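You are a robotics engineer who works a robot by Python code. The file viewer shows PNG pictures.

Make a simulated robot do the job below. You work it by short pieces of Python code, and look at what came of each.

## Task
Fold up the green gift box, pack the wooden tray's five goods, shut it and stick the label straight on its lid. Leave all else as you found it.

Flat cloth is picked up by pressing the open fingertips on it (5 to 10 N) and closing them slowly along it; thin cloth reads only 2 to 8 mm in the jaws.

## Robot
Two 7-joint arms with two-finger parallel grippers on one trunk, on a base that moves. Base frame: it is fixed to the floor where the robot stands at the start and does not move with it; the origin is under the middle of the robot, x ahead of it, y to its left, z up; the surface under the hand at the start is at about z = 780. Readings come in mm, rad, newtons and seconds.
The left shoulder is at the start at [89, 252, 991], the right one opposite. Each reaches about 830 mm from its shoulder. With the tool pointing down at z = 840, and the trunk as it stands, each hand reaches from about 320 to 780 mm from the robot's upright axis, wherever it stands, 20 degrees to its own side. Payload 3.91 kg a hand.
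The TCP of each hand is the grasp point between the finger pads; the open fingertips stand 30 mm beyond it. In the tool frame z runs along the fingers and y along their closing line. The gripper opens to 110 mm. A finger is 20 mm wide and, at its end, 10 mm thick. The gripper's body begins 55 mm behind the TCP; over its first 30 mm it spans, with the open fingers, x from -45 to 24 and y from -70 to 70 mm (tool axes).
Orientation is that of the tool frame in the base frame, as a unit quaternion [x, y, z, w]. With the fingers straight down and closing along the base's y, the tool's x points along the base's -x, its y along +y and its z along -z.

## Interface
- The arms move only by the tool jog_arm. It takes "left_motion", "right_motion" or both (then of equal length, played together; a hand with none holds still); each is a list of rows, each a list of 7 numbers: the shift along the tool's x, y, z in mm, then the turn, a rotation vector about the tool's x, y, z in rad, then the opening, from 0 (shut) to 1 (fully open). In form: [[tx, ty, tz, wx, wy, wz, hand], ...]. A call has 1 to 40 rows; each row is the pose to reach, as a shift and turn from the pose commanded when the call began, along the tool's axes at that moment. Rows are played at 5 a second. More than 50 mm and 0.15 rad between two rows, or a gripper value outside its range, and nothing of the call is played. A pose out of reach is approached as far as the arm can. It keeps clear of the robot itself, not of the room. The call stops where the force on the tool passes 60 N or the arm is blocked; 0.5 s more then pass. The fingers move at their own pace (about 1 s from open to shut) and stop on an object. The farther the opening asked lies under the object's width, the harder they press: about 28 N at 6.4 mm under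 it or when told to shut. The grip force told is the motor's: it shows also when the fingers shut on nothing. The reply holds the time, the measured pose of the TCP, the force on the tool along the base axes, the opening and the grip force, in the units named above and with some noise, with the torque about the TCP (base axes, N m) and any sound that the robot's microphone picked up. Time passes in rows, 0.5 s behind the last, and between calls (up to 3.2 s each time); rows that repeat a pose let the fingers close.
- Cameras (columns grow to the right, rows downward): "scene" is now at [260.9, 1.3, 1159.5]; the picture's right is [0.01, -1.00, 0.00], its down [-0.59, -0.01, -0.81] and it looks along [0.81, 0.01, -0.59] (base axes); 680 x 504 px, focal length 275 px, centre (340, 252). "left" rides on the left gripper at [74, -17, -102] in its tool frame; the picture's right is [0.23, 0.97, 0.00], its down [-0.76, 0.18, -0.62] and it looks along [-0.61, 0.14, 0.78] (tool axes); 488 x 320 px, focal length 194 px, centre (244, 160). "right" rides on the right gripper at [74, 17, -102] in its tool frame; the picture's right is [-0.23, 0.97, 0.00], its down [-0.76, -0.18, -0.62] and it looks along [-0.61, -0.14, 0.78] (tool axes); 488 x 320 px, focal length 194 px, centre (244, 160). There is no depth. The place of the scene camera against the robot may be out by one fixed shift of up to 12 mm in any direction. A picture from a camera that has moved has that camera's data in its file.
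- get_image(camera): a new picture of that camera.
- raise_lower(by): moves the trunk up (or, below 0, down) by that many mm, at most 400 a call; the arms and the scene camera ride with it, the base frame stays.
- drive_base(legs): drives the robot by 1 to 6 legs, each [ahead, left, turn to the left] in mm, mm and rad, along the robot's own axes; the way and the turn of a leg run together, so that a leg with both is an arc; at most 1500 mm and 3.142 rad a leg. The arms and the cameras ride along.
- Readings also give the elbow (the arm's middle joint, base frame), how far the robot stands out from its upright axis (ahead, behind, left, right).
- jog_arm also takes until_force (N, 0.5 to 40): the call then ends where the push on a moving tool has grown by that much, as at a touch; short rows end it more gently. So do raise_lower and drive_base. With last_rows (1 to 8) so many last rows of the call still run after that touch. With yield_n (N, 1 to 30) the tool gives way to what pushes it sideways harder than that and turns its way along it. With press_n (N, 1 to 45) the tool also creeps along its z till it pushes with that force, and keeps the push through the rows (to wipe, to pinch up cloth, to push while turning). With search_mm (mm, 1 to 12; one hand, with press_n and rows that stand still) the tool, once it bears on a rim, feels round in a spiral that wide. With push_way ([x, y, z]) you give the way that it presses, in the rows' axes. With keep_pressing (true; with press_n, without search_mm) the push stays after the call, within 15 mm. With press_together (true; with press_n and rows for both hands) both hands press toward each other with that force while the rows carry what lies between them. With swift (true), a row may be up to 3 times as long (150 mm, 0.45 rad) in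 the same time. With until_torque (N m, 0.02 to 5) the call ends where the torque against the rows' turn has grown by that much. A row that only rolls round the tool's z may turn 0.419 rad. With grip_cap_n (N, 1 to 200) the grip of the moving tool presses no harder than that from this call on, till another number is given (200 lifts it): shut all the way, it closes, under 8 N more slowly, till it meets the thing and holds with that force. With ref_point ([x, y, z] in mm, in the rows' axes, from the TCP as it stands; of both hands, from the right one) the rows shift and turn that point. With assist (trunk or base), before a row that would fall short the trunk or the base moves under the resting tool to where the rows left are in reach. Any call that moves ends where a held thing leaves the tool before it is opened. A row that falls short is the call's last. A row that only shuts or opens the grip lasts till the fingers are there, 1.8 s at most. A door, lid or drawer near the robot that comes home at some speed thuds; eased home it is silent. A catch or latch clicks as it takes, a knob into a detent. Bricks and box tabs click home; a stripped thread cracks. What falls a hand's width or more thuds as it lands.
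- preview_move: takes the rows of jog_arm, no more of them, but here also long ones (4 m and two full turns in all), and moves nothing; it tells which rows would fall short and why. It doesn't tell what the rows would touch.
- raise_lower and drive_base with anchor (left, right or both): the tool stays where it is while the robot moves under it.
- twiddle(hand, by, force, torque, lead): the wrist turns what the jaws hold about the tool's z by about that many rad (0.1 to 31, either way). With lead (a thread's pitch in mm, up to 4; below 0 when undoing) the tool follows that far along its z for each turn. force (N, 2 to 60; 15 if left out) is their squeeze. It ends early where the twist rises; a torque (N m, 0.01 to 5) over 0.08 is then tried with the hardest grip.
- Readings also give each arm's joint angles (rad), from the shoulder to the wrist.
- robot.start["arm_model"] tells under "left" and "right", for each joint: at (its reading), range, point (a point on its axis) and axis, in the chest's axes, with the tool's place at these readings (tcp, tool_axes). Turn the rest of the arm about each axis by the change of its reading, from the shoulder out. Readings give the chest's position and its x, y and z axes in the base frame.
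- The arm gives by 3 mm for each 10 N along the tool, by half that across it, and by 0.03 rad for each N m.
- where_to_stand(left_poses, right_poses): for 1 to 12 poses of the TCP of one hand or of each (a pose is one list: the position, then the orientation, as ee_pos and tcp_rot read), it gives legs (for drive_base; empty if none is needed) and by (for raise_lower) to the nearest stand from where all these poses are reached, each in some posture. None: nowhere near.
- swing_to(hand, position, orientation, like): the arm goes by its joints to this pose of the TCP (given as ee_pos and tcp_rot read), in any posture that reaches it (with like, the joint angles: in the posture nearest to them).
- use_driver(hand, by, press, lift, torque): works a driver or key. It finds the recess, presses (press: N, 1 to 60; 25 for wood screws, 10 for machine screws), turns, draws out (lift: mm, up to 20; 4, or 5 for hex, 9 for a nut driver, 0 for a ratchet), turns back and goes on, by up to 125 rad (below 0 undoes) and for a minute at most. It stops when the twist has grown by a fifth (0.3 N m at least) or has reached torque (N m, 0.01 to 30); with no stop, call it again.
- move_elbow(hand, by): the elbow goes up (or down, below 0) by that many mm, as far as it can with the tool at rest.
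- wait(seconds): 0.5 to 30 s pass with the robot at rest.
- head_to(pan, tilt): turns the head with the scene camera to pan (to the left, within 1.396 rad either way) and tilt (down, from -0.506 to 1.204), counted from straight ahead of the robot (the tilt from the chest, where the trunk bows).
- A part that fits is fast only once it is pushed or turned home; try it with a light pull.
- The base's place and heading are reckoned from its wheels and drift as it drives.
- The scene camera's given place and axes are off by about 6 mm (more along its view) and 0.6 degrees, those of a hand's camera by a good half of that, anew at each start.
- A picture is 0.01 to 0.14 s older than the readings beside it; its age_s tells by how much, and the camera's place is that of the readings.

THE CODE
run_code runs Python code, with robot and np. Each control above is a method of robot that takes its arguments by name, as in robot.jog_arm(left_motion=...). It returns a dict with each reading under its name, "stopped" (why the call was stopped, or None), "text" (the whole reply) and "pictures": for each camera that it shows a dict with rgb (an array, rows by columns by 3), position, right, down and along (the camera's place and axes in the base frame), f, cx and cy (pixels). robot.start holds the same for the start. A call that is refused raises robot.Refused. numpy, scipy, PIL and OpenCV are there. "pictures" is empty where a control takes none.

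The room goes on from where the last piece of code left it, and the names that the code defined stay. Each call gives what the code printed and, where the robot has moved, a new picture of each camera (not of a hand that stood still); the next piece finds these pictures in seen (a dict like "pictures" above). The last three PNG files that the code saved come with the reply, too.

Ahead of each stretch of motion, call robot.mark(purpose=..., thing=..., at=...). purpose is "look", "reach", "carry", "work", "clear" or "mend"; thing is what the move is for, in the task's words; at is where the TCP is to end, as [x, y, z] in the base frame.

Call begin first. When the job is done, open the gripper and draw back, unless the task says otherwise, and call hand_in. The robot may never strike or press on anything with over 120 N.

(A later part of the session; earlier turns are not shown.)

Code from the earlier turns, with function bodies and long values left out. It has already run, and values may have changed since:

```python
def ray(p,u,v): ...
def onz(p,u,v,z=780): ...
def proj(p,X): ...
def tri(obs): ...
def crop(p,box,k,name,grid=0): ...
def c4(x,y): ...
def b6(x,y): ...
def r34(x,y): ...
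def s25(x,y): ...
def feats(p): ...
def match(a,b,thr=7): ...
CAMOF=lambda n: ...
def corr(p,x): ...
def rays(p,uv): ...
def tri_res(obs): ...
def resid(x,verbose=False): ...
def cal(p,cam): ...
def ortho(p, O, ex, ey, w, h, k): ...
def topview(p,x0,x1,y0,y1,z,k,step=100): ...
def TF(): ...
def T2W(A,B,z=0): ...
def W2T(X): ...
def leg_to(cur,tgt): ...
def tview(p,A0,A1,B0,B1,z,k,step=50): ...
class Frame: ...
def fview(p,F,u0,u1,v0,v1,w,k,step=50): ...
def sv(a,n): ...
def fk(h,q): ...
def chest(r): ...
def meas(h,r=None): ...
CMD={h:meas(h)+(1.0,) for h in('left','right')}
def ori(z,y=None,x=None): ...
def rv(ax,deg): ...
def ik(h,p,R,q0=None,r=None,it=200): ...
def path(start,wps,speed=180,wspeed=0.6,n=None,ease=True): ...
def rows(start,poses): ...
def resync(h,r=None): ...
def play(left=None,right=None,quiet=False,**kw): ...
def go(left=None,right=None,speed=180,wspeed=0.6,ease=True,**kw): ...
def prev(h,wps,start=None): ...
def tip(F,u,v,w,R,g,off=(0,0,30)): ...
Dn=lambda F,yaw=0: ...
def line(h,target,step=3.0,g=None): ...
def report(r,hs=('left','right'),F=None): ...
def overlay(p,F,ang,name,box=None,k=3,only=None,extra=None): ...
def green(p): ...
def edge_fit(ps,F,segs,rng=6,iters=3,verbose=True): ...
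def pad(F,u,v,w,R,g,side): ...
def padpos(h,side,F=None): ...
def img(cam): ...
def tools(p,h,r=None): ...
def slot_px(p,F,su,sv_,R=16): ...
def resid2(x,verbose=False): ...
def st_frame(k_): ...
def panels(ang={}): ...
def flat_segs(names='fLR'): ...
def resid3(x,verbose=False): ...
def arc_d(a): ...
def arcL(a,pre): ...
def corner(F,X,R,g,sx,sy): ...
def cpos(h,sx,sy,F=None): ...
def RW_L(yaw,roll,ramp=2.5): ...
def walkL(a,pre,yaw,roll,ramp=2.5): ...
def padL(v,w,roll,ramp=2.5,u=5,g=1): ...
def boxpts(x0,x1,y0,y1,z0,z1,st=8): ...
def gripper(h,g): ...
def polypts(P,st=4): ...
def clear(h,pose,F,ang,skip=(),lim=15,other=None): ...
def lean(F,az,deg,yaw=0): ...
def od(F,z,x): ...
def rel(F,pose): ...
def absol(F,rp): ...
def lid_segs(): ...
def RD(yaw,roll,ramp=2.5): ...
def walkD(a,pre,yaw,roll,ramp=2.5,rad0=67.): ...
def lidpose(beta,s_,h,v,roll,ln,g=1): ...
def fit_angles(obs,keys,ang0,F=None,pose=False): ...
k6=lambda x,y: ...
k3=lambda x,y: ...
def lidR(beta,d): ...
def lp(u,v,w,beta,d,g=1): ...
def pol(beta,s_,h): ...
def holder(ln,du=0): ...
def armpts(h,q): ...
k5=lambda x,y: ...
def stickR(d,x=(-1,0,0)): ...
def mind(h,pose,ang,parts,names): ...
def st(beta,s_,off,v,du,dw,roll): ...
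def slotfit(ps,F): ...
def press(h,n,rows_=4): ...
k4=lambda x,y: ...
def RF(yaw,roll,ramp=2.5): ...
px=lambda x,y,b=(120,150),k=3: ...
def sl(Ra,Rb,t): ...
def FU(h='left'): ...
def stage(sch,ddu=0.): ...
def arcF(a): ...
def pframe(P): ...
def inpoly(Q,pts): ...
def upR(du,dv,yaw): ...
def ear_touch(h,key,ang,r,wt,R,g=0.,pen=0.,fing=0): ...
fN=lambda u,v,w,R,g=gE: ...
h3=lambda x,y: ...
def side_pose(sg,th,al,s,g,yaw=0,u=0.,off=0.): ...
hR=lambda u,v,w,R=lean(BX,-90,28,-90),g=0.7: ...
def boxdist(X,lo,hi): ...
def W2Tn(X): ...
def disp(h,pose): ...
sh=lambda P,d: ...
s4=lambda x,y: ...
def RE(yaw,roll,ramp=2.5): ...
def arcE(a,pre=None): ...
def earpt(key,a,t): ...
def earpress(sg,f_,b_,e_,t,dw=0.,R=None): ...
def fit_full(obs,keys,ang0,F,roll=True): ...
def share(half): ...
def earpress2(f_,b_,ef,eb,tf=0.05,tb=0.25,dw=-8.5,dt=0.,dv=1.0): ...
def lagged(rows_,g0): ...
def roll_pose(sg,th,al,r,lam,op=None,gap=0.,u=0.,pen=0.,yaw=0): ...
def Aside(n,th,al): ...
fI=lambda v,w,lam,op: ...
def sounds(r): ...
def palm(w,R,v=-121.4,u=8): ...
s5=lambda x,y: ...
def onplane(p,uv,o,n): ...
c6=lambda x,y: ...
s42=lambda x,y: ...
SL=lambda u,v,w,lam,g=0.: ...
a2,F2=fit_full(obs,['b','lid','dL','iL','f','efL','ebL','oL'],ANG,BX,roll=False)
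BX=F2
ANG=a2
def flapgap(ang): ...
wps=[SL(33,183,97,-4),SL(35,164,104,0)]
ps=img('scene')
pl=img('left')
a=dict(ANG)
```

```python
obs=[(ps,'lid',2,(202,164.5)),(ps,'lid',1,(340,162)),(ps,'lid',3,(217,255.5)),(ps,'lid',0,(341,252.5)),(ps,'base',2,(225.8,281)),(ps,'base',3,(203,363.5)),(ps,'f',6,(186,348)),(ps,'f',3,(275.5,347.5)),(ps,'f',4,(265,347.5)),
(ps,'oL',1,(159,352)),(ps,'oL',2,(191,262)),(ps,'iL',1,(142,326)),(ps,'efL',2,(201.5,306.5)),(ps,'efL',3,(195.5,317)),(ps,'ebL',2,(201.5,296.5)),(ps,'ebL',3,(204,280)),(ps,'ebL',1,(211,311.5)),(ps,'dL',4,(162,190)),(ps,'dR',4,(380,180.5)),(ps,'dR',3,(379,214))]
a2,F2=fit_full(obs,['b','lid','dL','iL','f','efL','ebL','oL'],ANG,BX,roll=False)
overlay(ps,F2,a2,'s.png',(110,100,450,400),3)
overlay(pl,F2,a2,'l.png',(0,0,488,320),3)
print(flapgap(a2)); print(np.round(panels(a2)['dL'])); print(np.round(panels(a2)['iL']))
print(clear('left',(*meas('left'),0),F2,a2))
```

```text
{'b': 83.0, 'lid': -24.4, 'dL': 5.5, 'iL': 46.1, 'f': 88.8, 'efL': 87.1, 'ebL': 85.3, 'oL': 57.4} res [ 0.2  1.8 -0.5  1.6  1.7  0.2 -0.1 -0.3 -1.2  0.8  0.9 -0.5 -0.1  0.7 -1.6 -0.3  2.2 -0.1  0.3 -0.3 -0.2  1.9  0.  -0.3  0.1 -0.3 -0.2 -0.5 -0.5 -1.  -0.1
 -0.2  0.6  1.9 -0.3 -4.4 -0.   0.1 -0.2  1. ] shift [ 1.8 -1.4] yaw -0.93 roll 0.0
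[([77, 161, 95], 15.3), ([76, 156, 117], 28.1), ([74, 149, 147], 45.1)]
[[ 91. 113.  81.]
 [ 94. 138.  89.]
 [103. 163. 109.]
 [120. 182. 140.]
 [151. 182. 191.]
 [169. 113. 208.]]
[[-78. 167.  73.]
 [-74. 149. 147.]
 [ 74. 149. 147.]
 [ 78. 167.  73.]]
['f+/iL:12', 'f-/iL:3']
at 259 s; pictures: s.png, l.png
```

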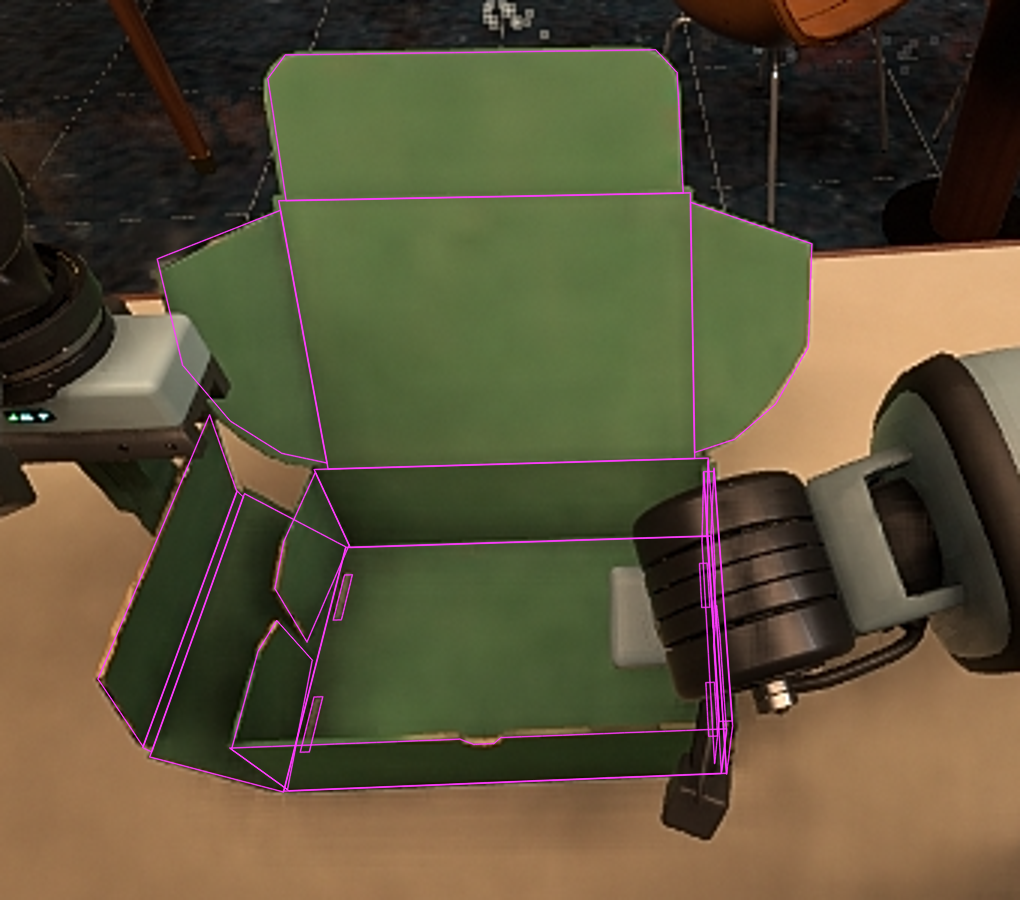

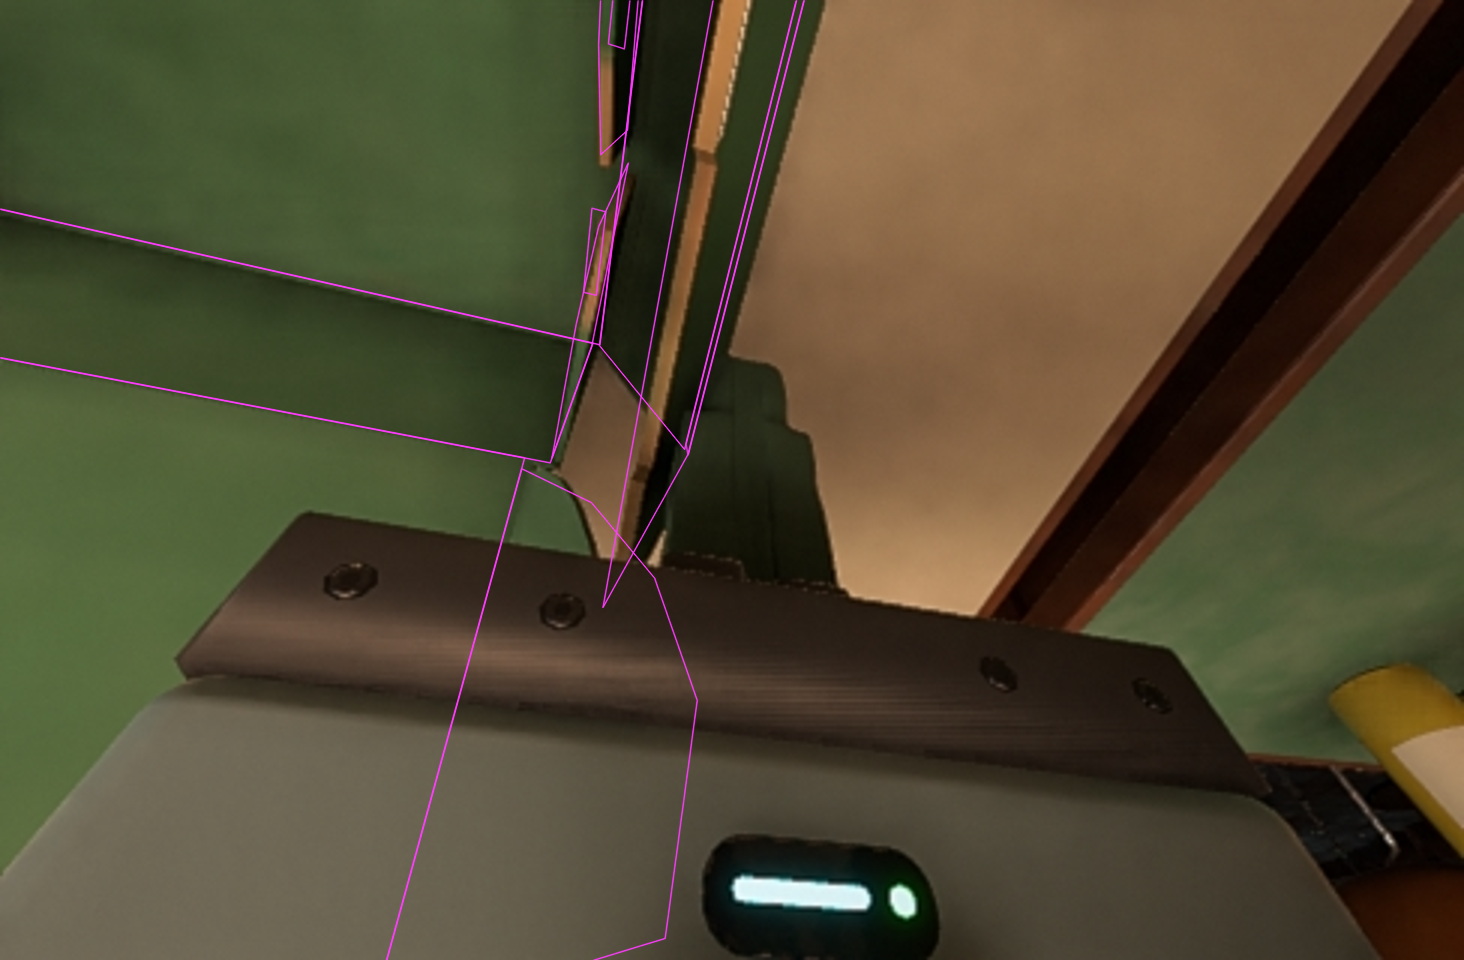

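```python
BX=F2; ANG=a2
def tp(P): return np.round(BX.inv(P[0]+P[1]@np.array([0,0,30])),1)
sched=[(62,113,38,8,20,28),(70,124,44,17,45,18),(78,136,48,24,62,10),(87,151,48,23,62,5),(90,165,49,22,62,3)]
wps=[]
for th,al,rr,lam,op,u in sched:
    P=roll_pose(1,th,al,rr,lam,op,u=u); wps.append(P)
    a=dict(ANG); a['oL']=th; a['iL']=al-th
    print(th,al,tp(P),round(P[2],2), np.round(BX.inv(P[0]+P[1]@np.array([0,-op/2-10,30]))), clear('left',P,BX,a))
print(tp(CMD['left']))
prev('left',wps)
```

```text
62 113 [ 28.  165.  113.6] 0.18 [ 28. 145. 116.] ['f-/iL:2']
70 124 [ 18.  153.2 114.6] 0.41 [ 18. 122. 124.] ['f-/iL:2']
78 136 [ 10.  135.7 107.3] 0.56 [ 10.  98. 124.] ['f-/iL:2']
87 151 [  5.  113.1  97.5] 0.56 [  5.  75. 113.] ['f+/oL:15', 'f+/sL:15', 'f-/iL:2']
90 165 [  3.  102.3  86.2] 0.56 [  3.  64. 102.] ['f+/efL:12', 'f+/ebL:6', 'f+/oL:7', 'f+/sL:8', 'f+/iL:13', 'f-/iL:2']
[ 30.5 165.9 104. ]
left every row is in reach
at 259 s; pictures: scene
```

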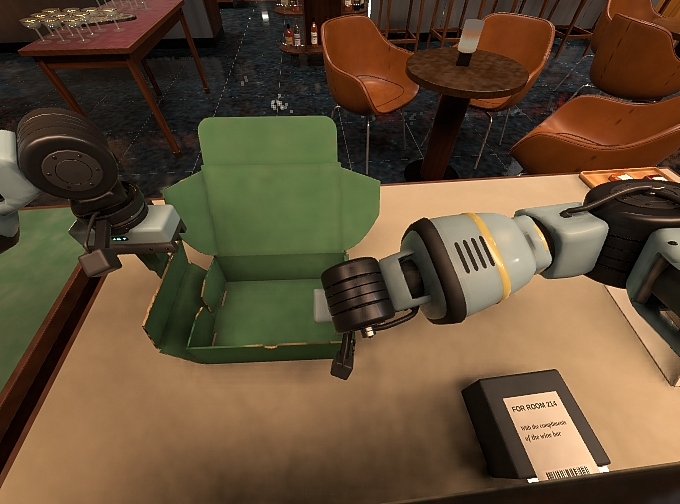

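```python
robot.mark(purpose='work',thing='left side wall of the green gift box',at=[float(x) for x in wps[3][0]])
r=go(left=wps[:4],speed=50,wspeed=0.35)
print(FU('left'),FU('right'))
ps=img('scene'); pl=img('left')
a=dict(ANG); a['oL']=87; a['iL']=151-87
overlay(ps,BX,a,'s.png',(130,170,320,390),5)
overlay(pl,BX,a,'l.png',(0,0,488,320),3)
```

```text
left: tcp[  6.6 124.7 124.9] tip[  6.6 113.   97.3] F[0.1 0.4 0.5] T[0.01, 0.0, -0.02] w62.3 g0.1 q[1.85, 1.0, -1.5, 1.99, 1.69, -1.22, 0.88] elbT[ 119.4 1593.5 1094. ]
[0.1 0.4 0.5] [-0.1 -2.6 23.8]
at 261 s; pictures: scene, left, s.png, l.png
```

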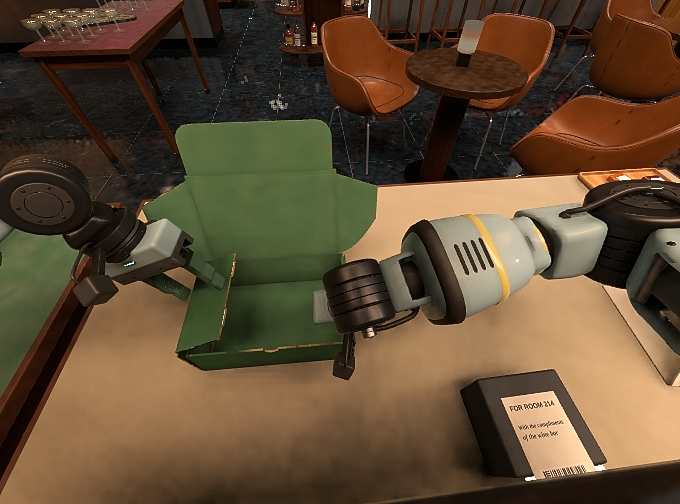

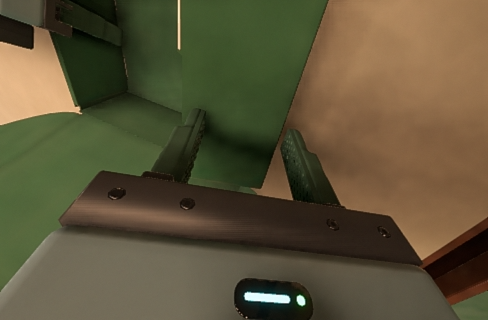

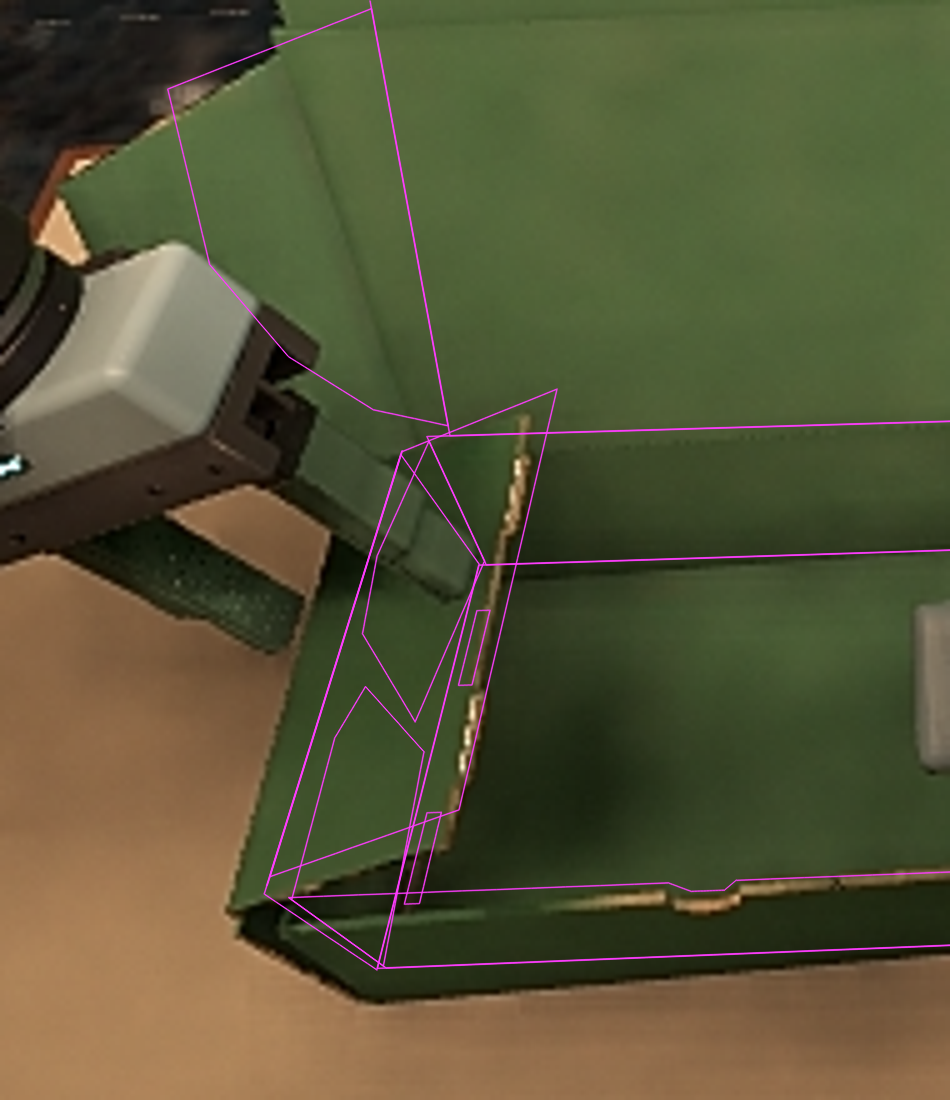

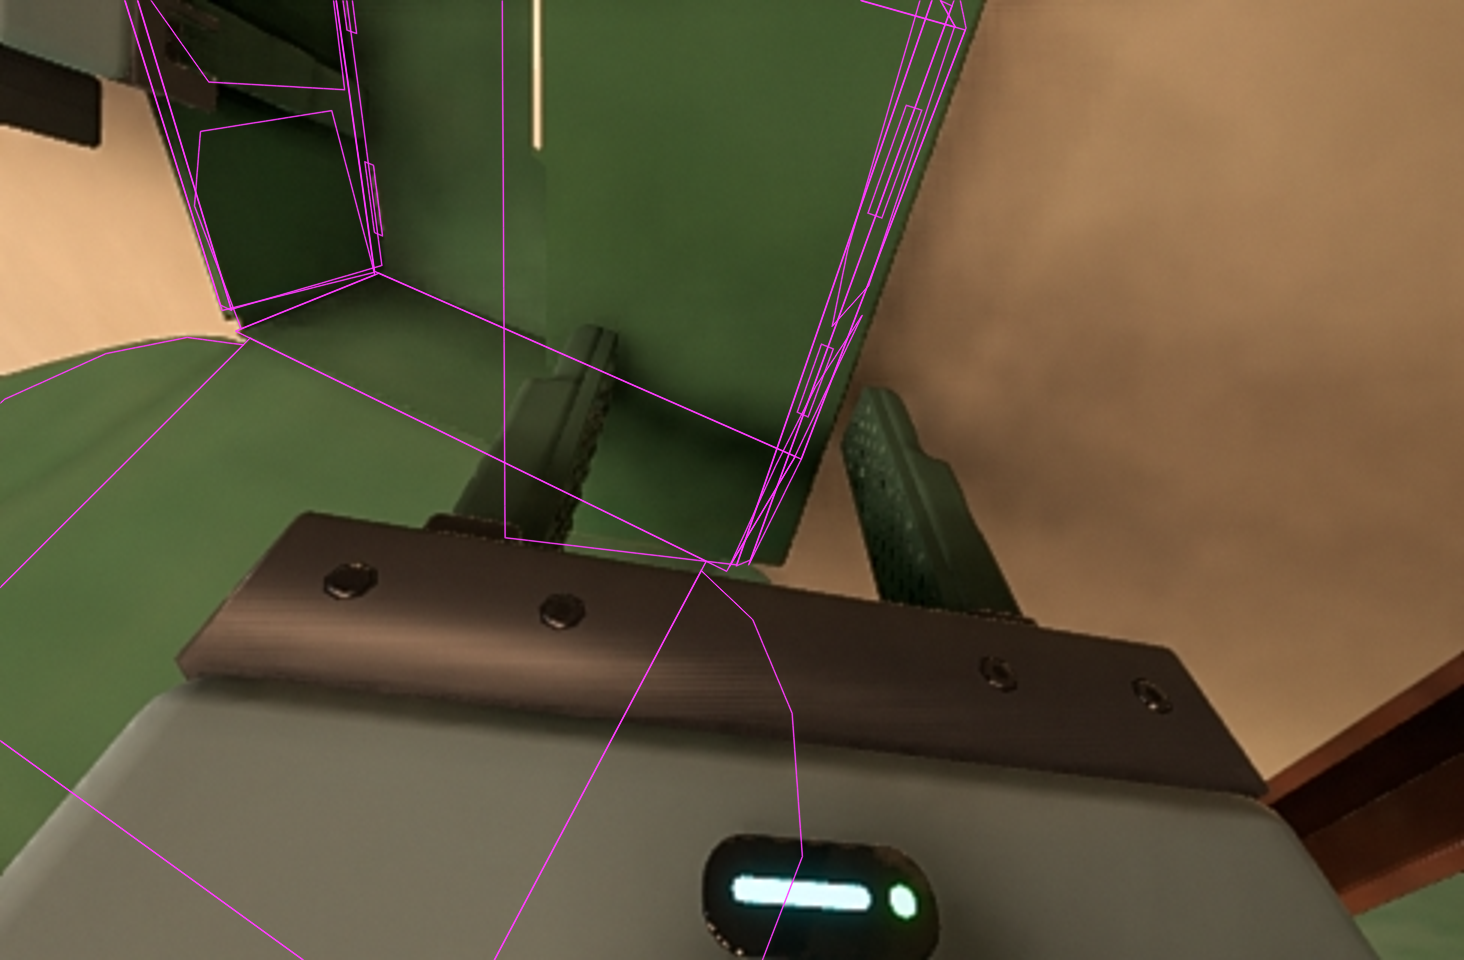

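```python
crop(ps,(135,160,295,380),6,'s.png',20)
crop(ps,(260,160,420,380),6,'s2.png',20)
```

```text
at 261 s; pictures: s.png, s2.png
```

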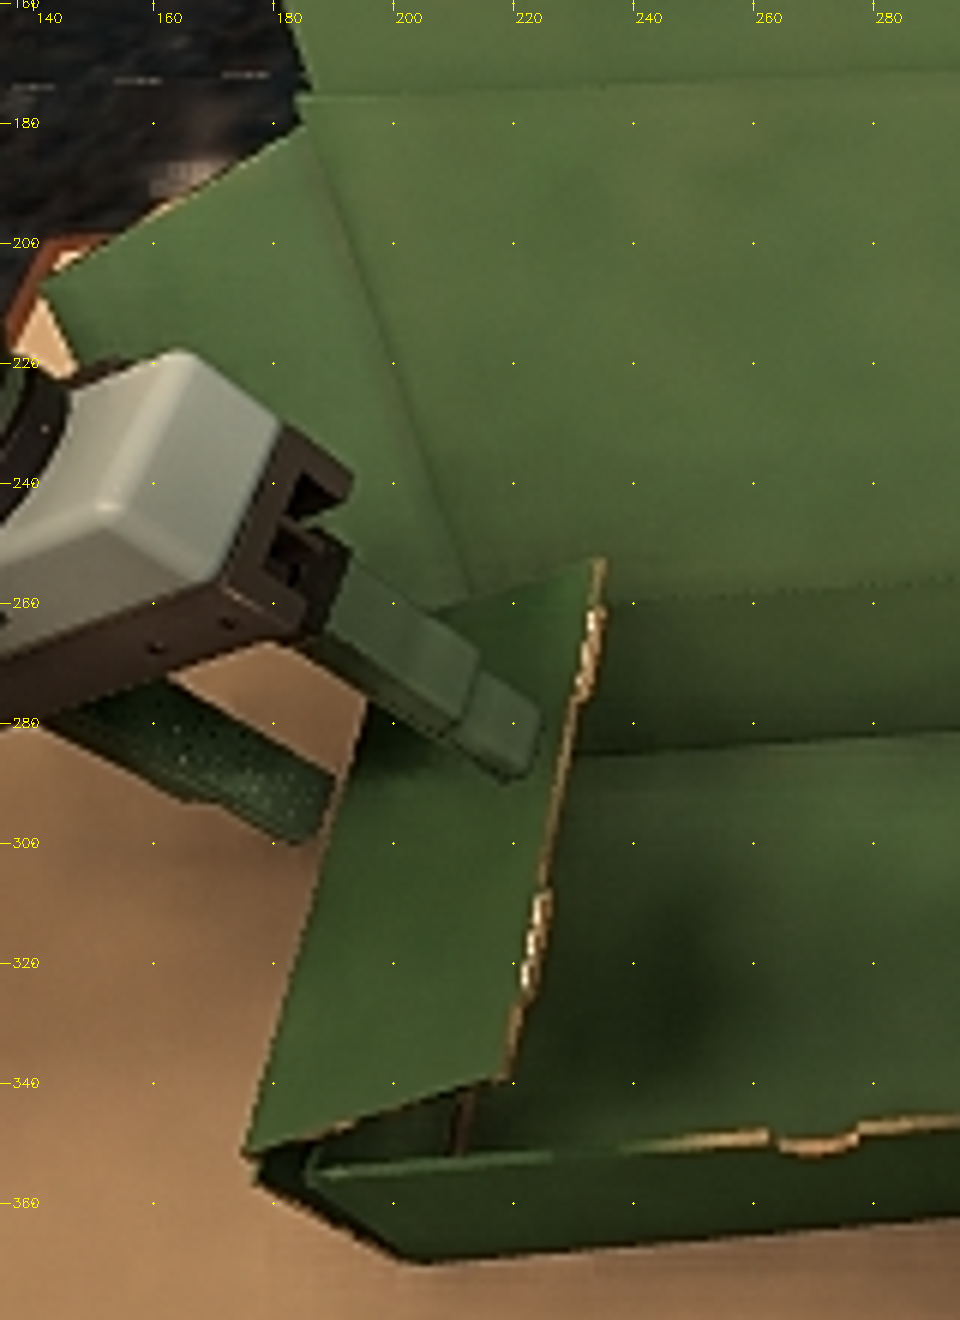

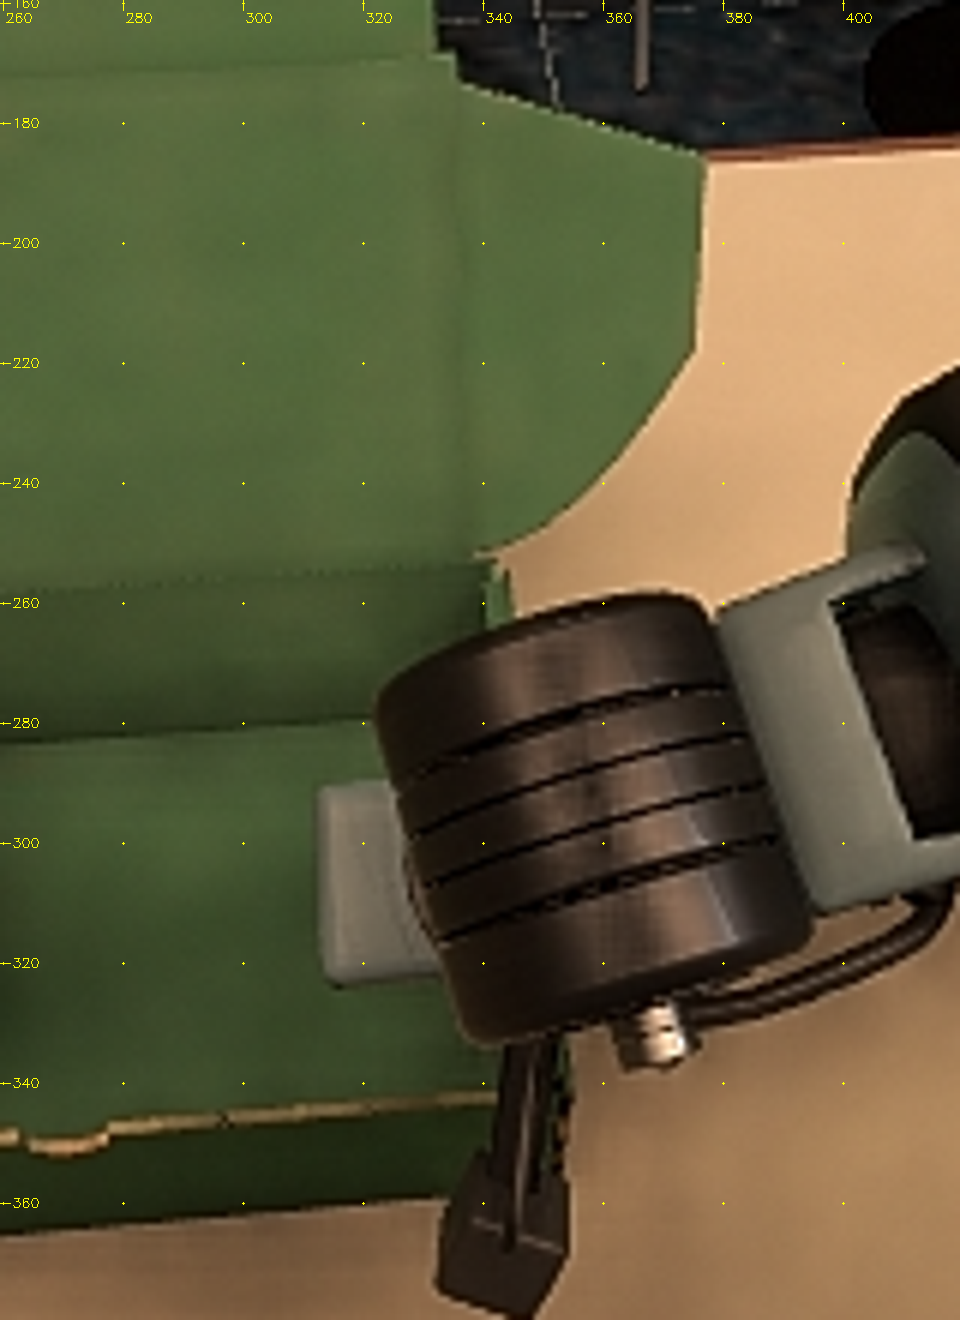

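```python
obs=[(ps,'lid',2,(184.5,175.5)),(ps,'lid',1,(335,168.5)),(ps,'lid',0,(338.5,252.5)),(ps,'base',3,(203,370)),(ps,'f',6,(186,355)),(ps,'f',3,(275.5,350.5)),(ps,'f',4,(265,351)),
(ps,'oL',1,(177,356)),(ps,'iL',0,(175.5,351.5)),(ps,'iL',1,(219,338.5)),(ps,'iL',2,(234.3,253)),(ps,'dL',4,(140.5,207)),(ps,'dR',4,(377.3,185)),(ps,'dR',3,(375.5,218)),
(pl,'base',1,h3(375,273)),(pl,'iL',3,h3(783,567))]
a0=dict(ANG); a0['oL']=82; a0['iL']=65
a2,F2=fit_full(obs,['b','lid','dL','iL','f','oL'],a0,BX,roll=False)
overlay(ps,F2,a2,'s.png',(110,100,450,400),3)
overlay(pl,F2,a2,'l.png',(0,0,488,320),3)
print(flapgap(a2)); print(np.round(panels(a2)['dL'])); print(np.round(panels(a2)['iL']))
print(clear('left',(*meas('left'),62/110),F2,a2))
```

```text
{'b': 81.2, 'lid': -7.6, 'dL': 31.7, 'iL': 75.6, 'f': 88.8, 'oL': 80.8} res [ 0.9  1.1 -0.3  1.3 -1.4 -0.3  0.8 -1.  -0.3  0.4 -1.1 -0.3  2.7 -0.3 -1.9 -0.4  0.5  0.5 -0.7 -0.   0.4  0.3  1.  -0.2  0.1  0.5 -0.2 -0.   2.7  1.  -0.2
 -2.1] shift [-4.5  2.8] yaw 2.37 roll 0.0
[([77, 113, 92], 16.0), ([76, 92, 101], 29.9), ([74, 64, 114], 48.5)]
[[ 93. 113.  81.]
 [ 82. 134.  92.]
 [ 76. 156. 117.]
 [ 76. 172. 154.]
 [ 93. 172. 211.]
 [135. 113. 224.]]
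[[-78. 134.  83.]
 [-74.  64. 114.]
 [ 74.  64. 114.]
 [ 78. 134.  83.]]
['f+/ebL:15', 'f+/oL:8', 'f+/sL:5', 'f+/iL:5', 'f-/iL:3']
at 261 s; pictures: s.png, l.png
```

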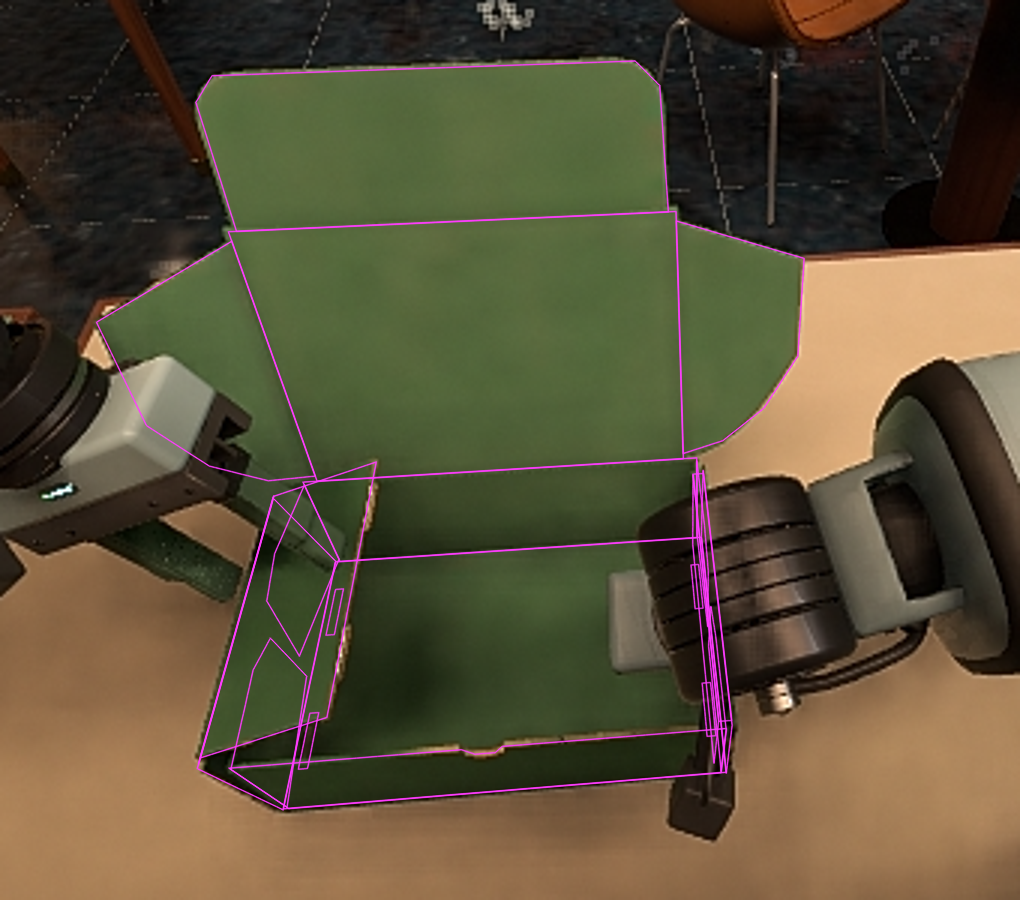

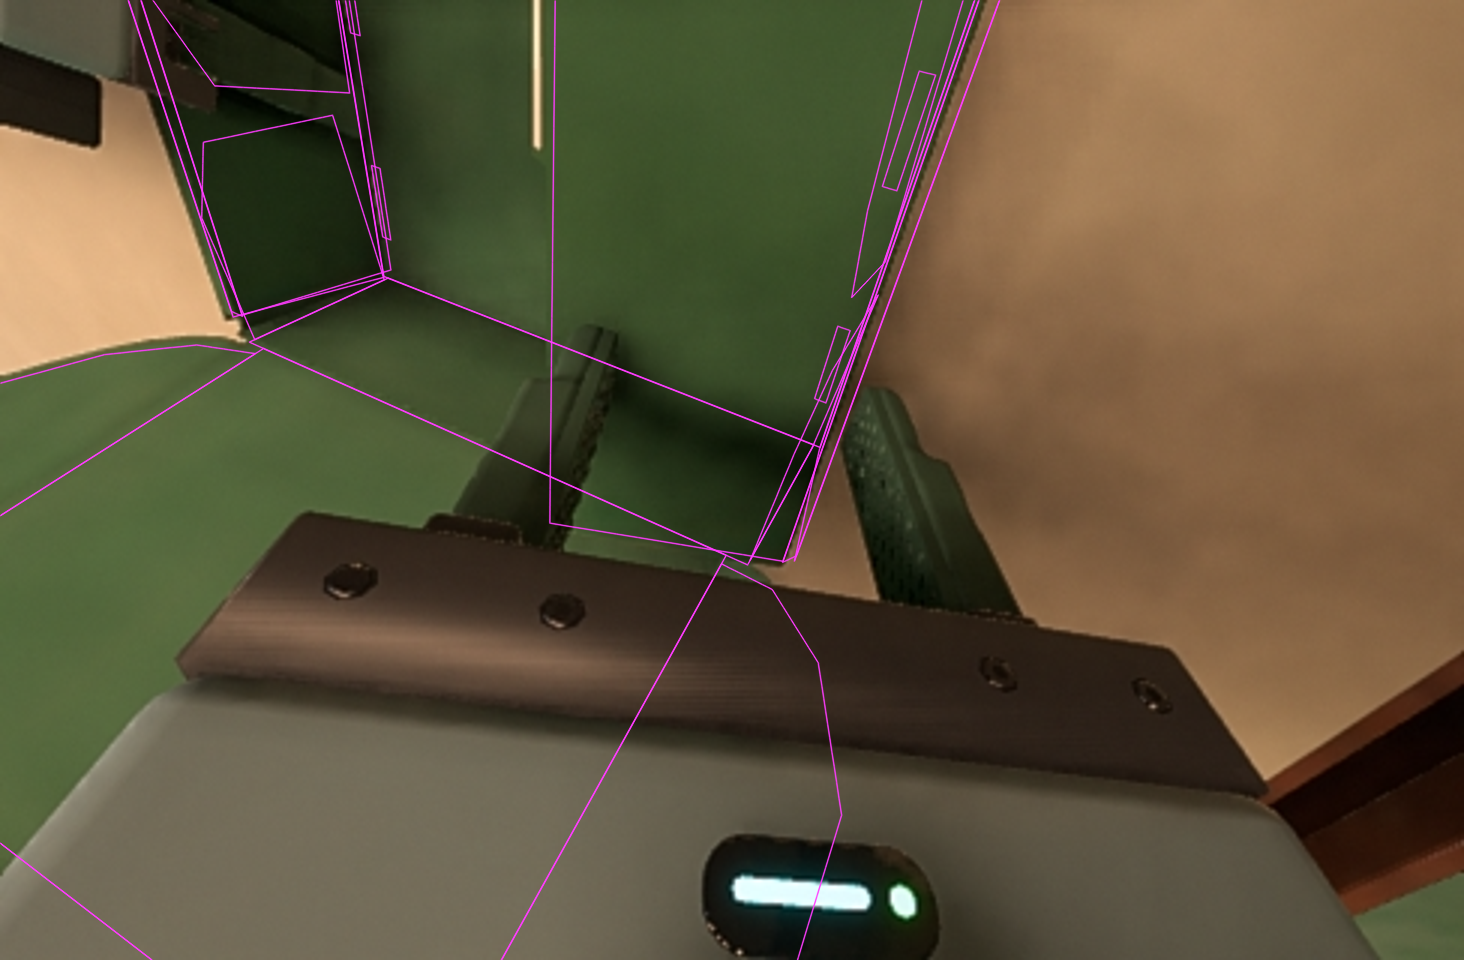

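```python
BX=F2; ANG=a2
sch=[(84,162,50,22,69,0),(86,171,50,22,72,0),(88,182,50,21,70,0),(89,194,51,19,None,4),(90,206,52,16,None,1),(90,218,53,13,None,0),(90,229,54,11,None,0),(90,239,55,8,None,0),(90,247,56,6,None,0),(90,253,57,4,None,0),(90,259,58,2,None,0),(90,264,58,1,None,0),(90,270,58,0,None,0)]
us=[9,7,6,5,4,4,4,4,4,4,4,4,4]
rows_=[]
print(tp(CMD['left']),CMD['left'][2])
for (th,al,rr,lam,op,gp),u in zip(sch,us):
    P=roll_pose(1,th,al,rr,lam,op,gap=gp,u=u); rows_.append(P); o=P[2]*110
    a=dict(ANG); a['oL']=th; a['iL']=al-th
    print(th,al,tp(P),round(o), np.round(BX.inv(P[0]+P[1]@np.array([0,-o/2,30]))),np.round(BX.inv(P[0]+P[1]@np.array([0,o/2,30]))), clear('left',P,BX,a,lim=12))
prev('left',rows_)
```

```text
[ 14.  109.9  97.5] 0.5636363636363636
84 162 [  9.  113.9  87.5] 69 [  9.  82. 100.] [  9. 146.  75.] ['f-/iL:2']
86 171 [  7.  110.   79.2] 72 [ 7. 77. 93.] [  7. 143.  66.] ['f-/iL:2']
88 182 [  6.  105.2  70.3] 70 [ 6. 73. 83.] [  6. 138.  58.] ['f+/ebL:10', 'f+/oL:11', 'f-/iL:2']
89 194 [  5.  100.5  61.5] 63 [ 5. 71. 72.] [  5. 130.  51.] ['f+/efL:5', 'f+/ebL:3', 'f+/oL:5', 'f-/iL:2']
90 206 [ 4.  99.3 52.6] 58 [ 4. 72. 60.] [  4. 127.  45.] ['f+/efL:2', 'f+/ebL:1', 'f+/oL:3', 'f+/sL:12', 'f-/iL:2']
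90 218 [  4.  101.   44.1] 51 [ 4. 76. 50.] [  4. 126.  38.] ['f+/efL:1', 'f+/ebL:0', 'f+/oL:2', 'f+/sL:11', 'f-/iL:2']
90 229 [  4.  103.9  36.7] 45 [ 4. 82. 41.] [  4. 126.  32.] ['f+/efL:2', 'f+/ebL:1', 'f+/oL:2', 'f+/sL:11', 'f-/iL:2']
90 239 [  4.  107.3  31.2] 38 [ 4. 89. 34.] [  4. 126.  29.] ['f+/efL:2', 'f+/ebL:1', 'f+/oL:2', 'f+/sL:9', 'f-/iL:2']
90 247 [  4.  110.4  27.2] 31 [ 4. 95. 29.] [  4. 126.  26.] ['f+/efL:2', 'f+/ebL:1', 'f+/oL:2', 'f+/sL:7', 'f-/iL:2']
90 253 [  4.  113.   24.5] 26 [  4. 100.  25.] [  4. 126.  24.] ['f+/efL:2', 'f+/ebL:0', 'f+/oL:2', 'f+/sL:7', 'f-/iL:2']
90 259 [  4.  115.7  22.1] 21 [  4. 105.  22.] [  4. 126.  22.] ['f+/efL:2', 'f+/ebL:1', 'f+/oL:2', 'f+/sL:4', 'f-/sL:11', 'f+/iL:10', 'f-/iL:2']
90 264 [  4.  118.2  21.2] 16 [  4. 110.  21.] [  4. 126.  21.] ['f+/efL:1', 'f+/ebL:1', 'f+/oL:2', 'f+/sL:3', 'f-/sL:7', 'f+/iL:9', 'f-/iL:2']
90 270 [  4.  121.2  20.5] 10 [  4. 117.  20.] [  4. 126.  20.] ['f+/efL:1', 'f-/efL:9', 'f+/ebL:2', 'f-/ebL:11', 'f+/oL:2', 'f-/oL:8', 'f+/sL:2', 'f-/sL:2', 'f+/iL:8', 'f-/iL:2']
left every row is in reach
at 261 s; pictures: scene
```

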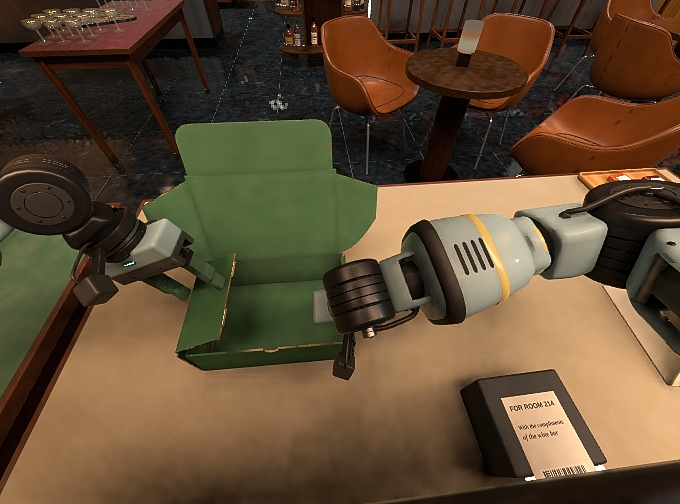

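```python
LR=lagged(rows_,CMD['left'][2])
print([round(p[2]*110) for p in LR],len(LR))
robot.mark(purpose='work',thing='left side wall of the green gift box',at=[float(x) for x in rows_[-1][0]])
part=lagged(rows_[:6],CMD['left'][2]); print([round(p[2]*110) for p in part])
r=play(left=part)
print(FU('left'),FU('right'),sounds(r))
ps=img('scene'); pl=img('left')
a=dict(ANG); a['oL']=90; a['iL']=218-90
overlay(ps,BX,a,'s.png',(130,170,320,390),5)
overlay(pl,BX,a,'l.png',(0,0,488,320),3)
```

```text
[62, 69, 69, 69, 63, 58, 51, 45, 38, 31, 26, 21, 16, 10] 14
[62, 69, 69, 69, 63, 58, 51]
 left: tcp[  7.6 109.   73.1] tip[  7.6 102.5  43.8] F[1.3 4.2 1.3] T[0.11, 0.03, 0.07] w50.8 g3.2 q[1.84, 0.9, -1.61, 2.01, 1.47, -1.25, 1.09] elbT[ 143.6 1570.4 1083.5]
[1.3 4.2 1.3] [-0.7 -1.5 23.4] []
at 263 s; pictures: scene, left, s.png, l.png
```

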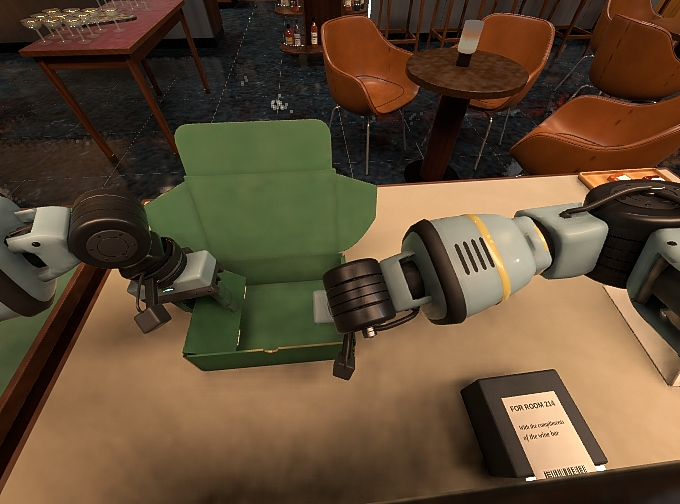

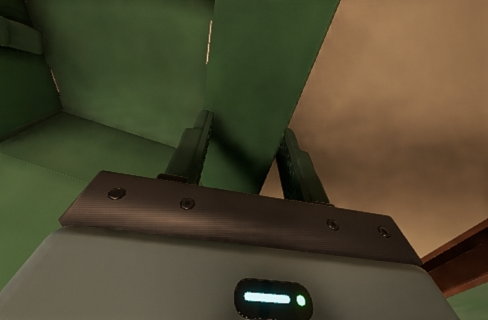

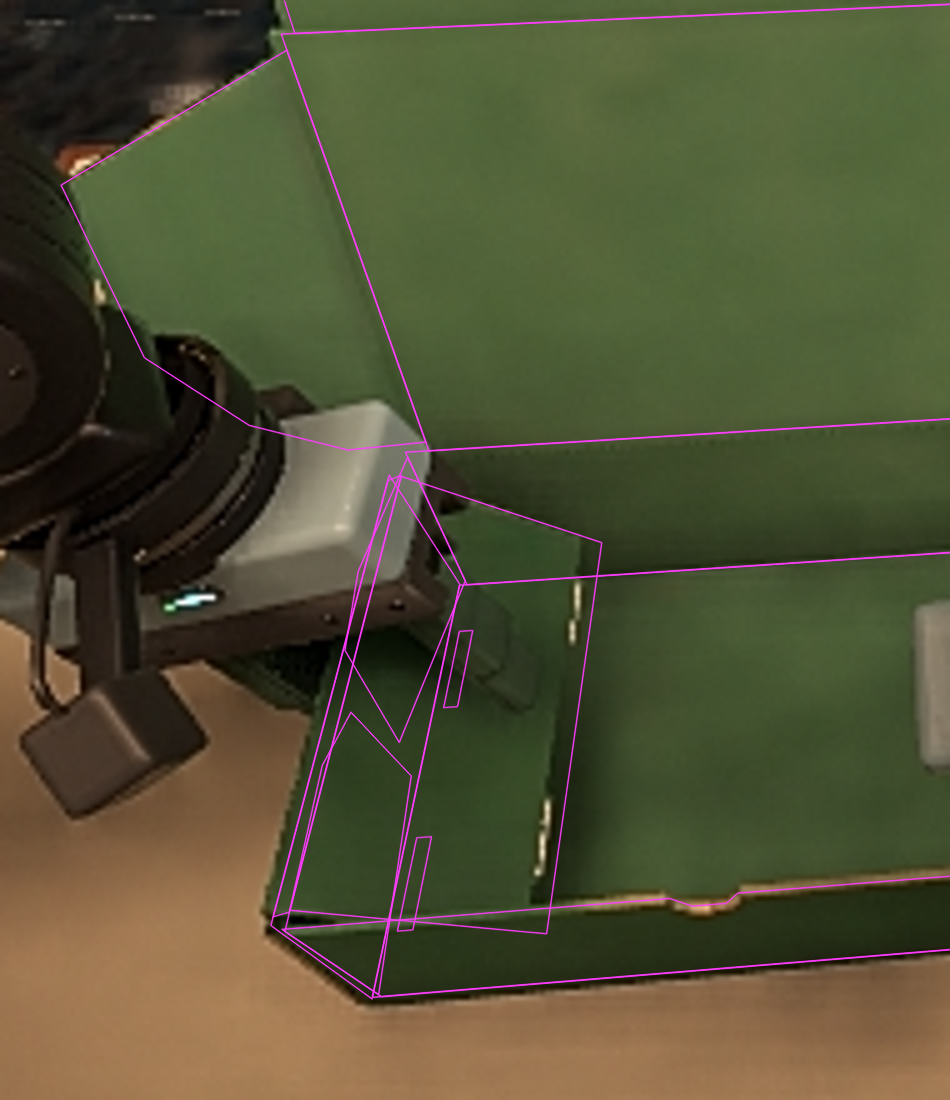

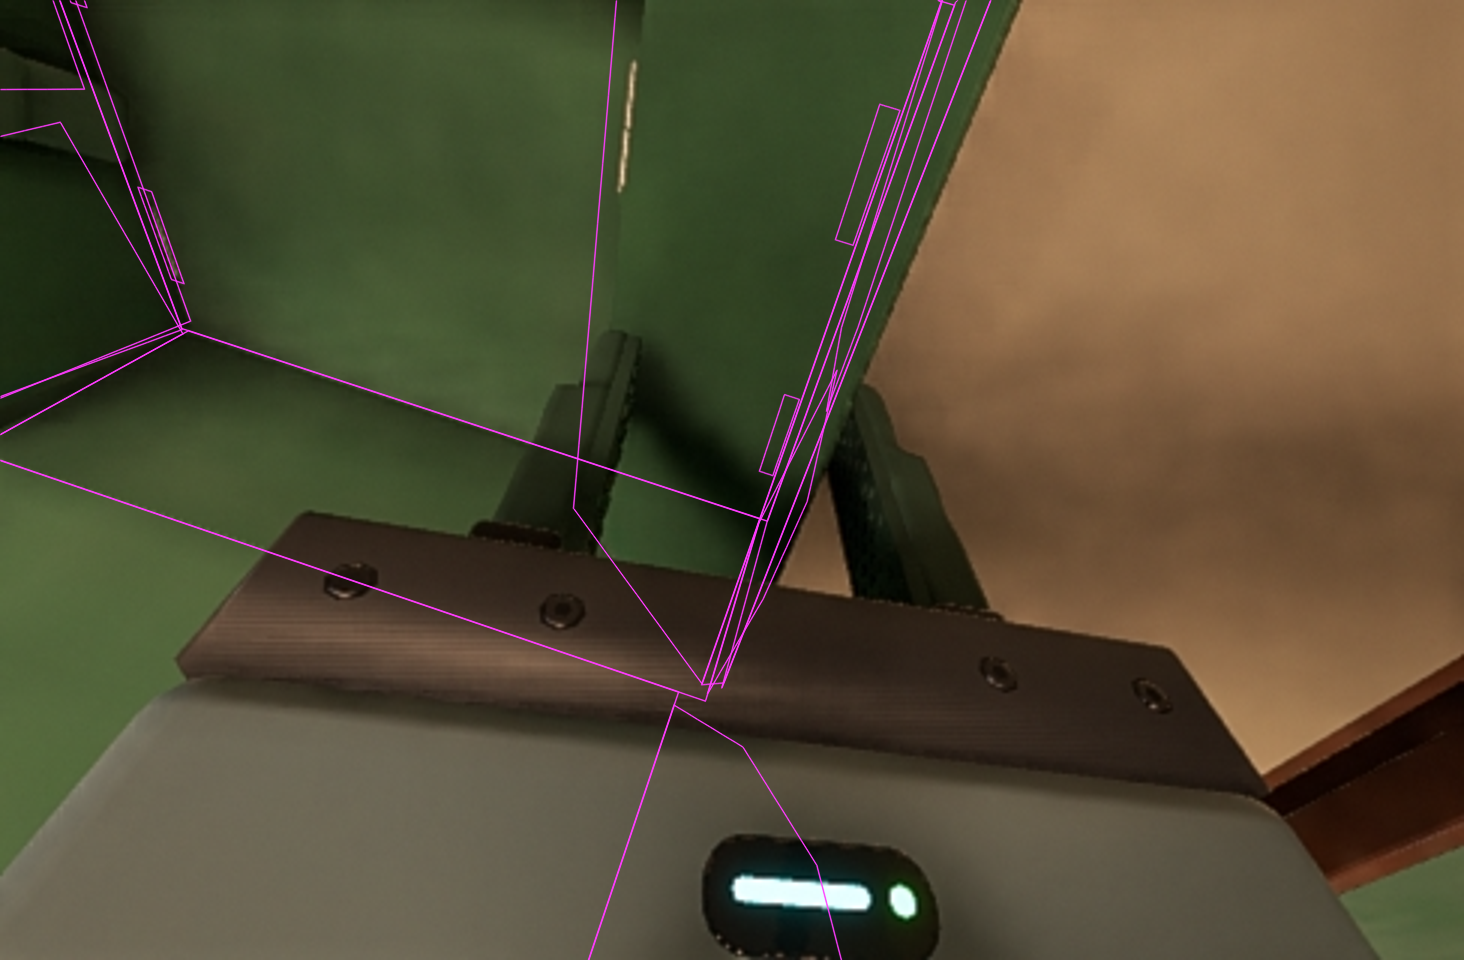

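```python
part=lagged(rows_[6:],CMD['left'][2]); last=part[-1]
part=part[:-1]+[(last[0],last[1],0.0),(last[0],last[1],0.0)]
print([round(p[2]*110) for p in part])
robot.mark(purpose='work',thing='left side wall of the green gift box',at=[float(x) for x in last[0]])
r=play(left=part)
print(FU('left'),FU('right'),sounds(r))
ps=img('scene'); pl=img('left')
a=dict(ANG); a['oL']=90; a['iL']=180
overlay(ps,BX,a,'s.png',(130,170,320,390),5)
overlay(pl,BX,a,'l.png',(0,0,488,320),3)
```

```text
[51, 45, 38, 31, 26, 21, 16, 0, 0]
 left: tcp[  6.9 123.9  51.5] tip[  6.9 124.   21.5] F[0.1 2.9 4. ] T[-0.02, -0.0, -0.03] w8.5 g28.3 q[1.85, 0.82, -1.68, 1.99, 1.34, -1.4, 1.19] elbT[ 163.5 1551.5 1080.4]
  >> ['left_mean force: [0.13, 3.44, 4.73]', 'right_mean force: [1.14, -1.98, 23.74]']
[0.1 2.9 4. ] [ 0.9 -1.6 24.2] []
at 266 s; pictures: scene, left, s.png, l.png
```

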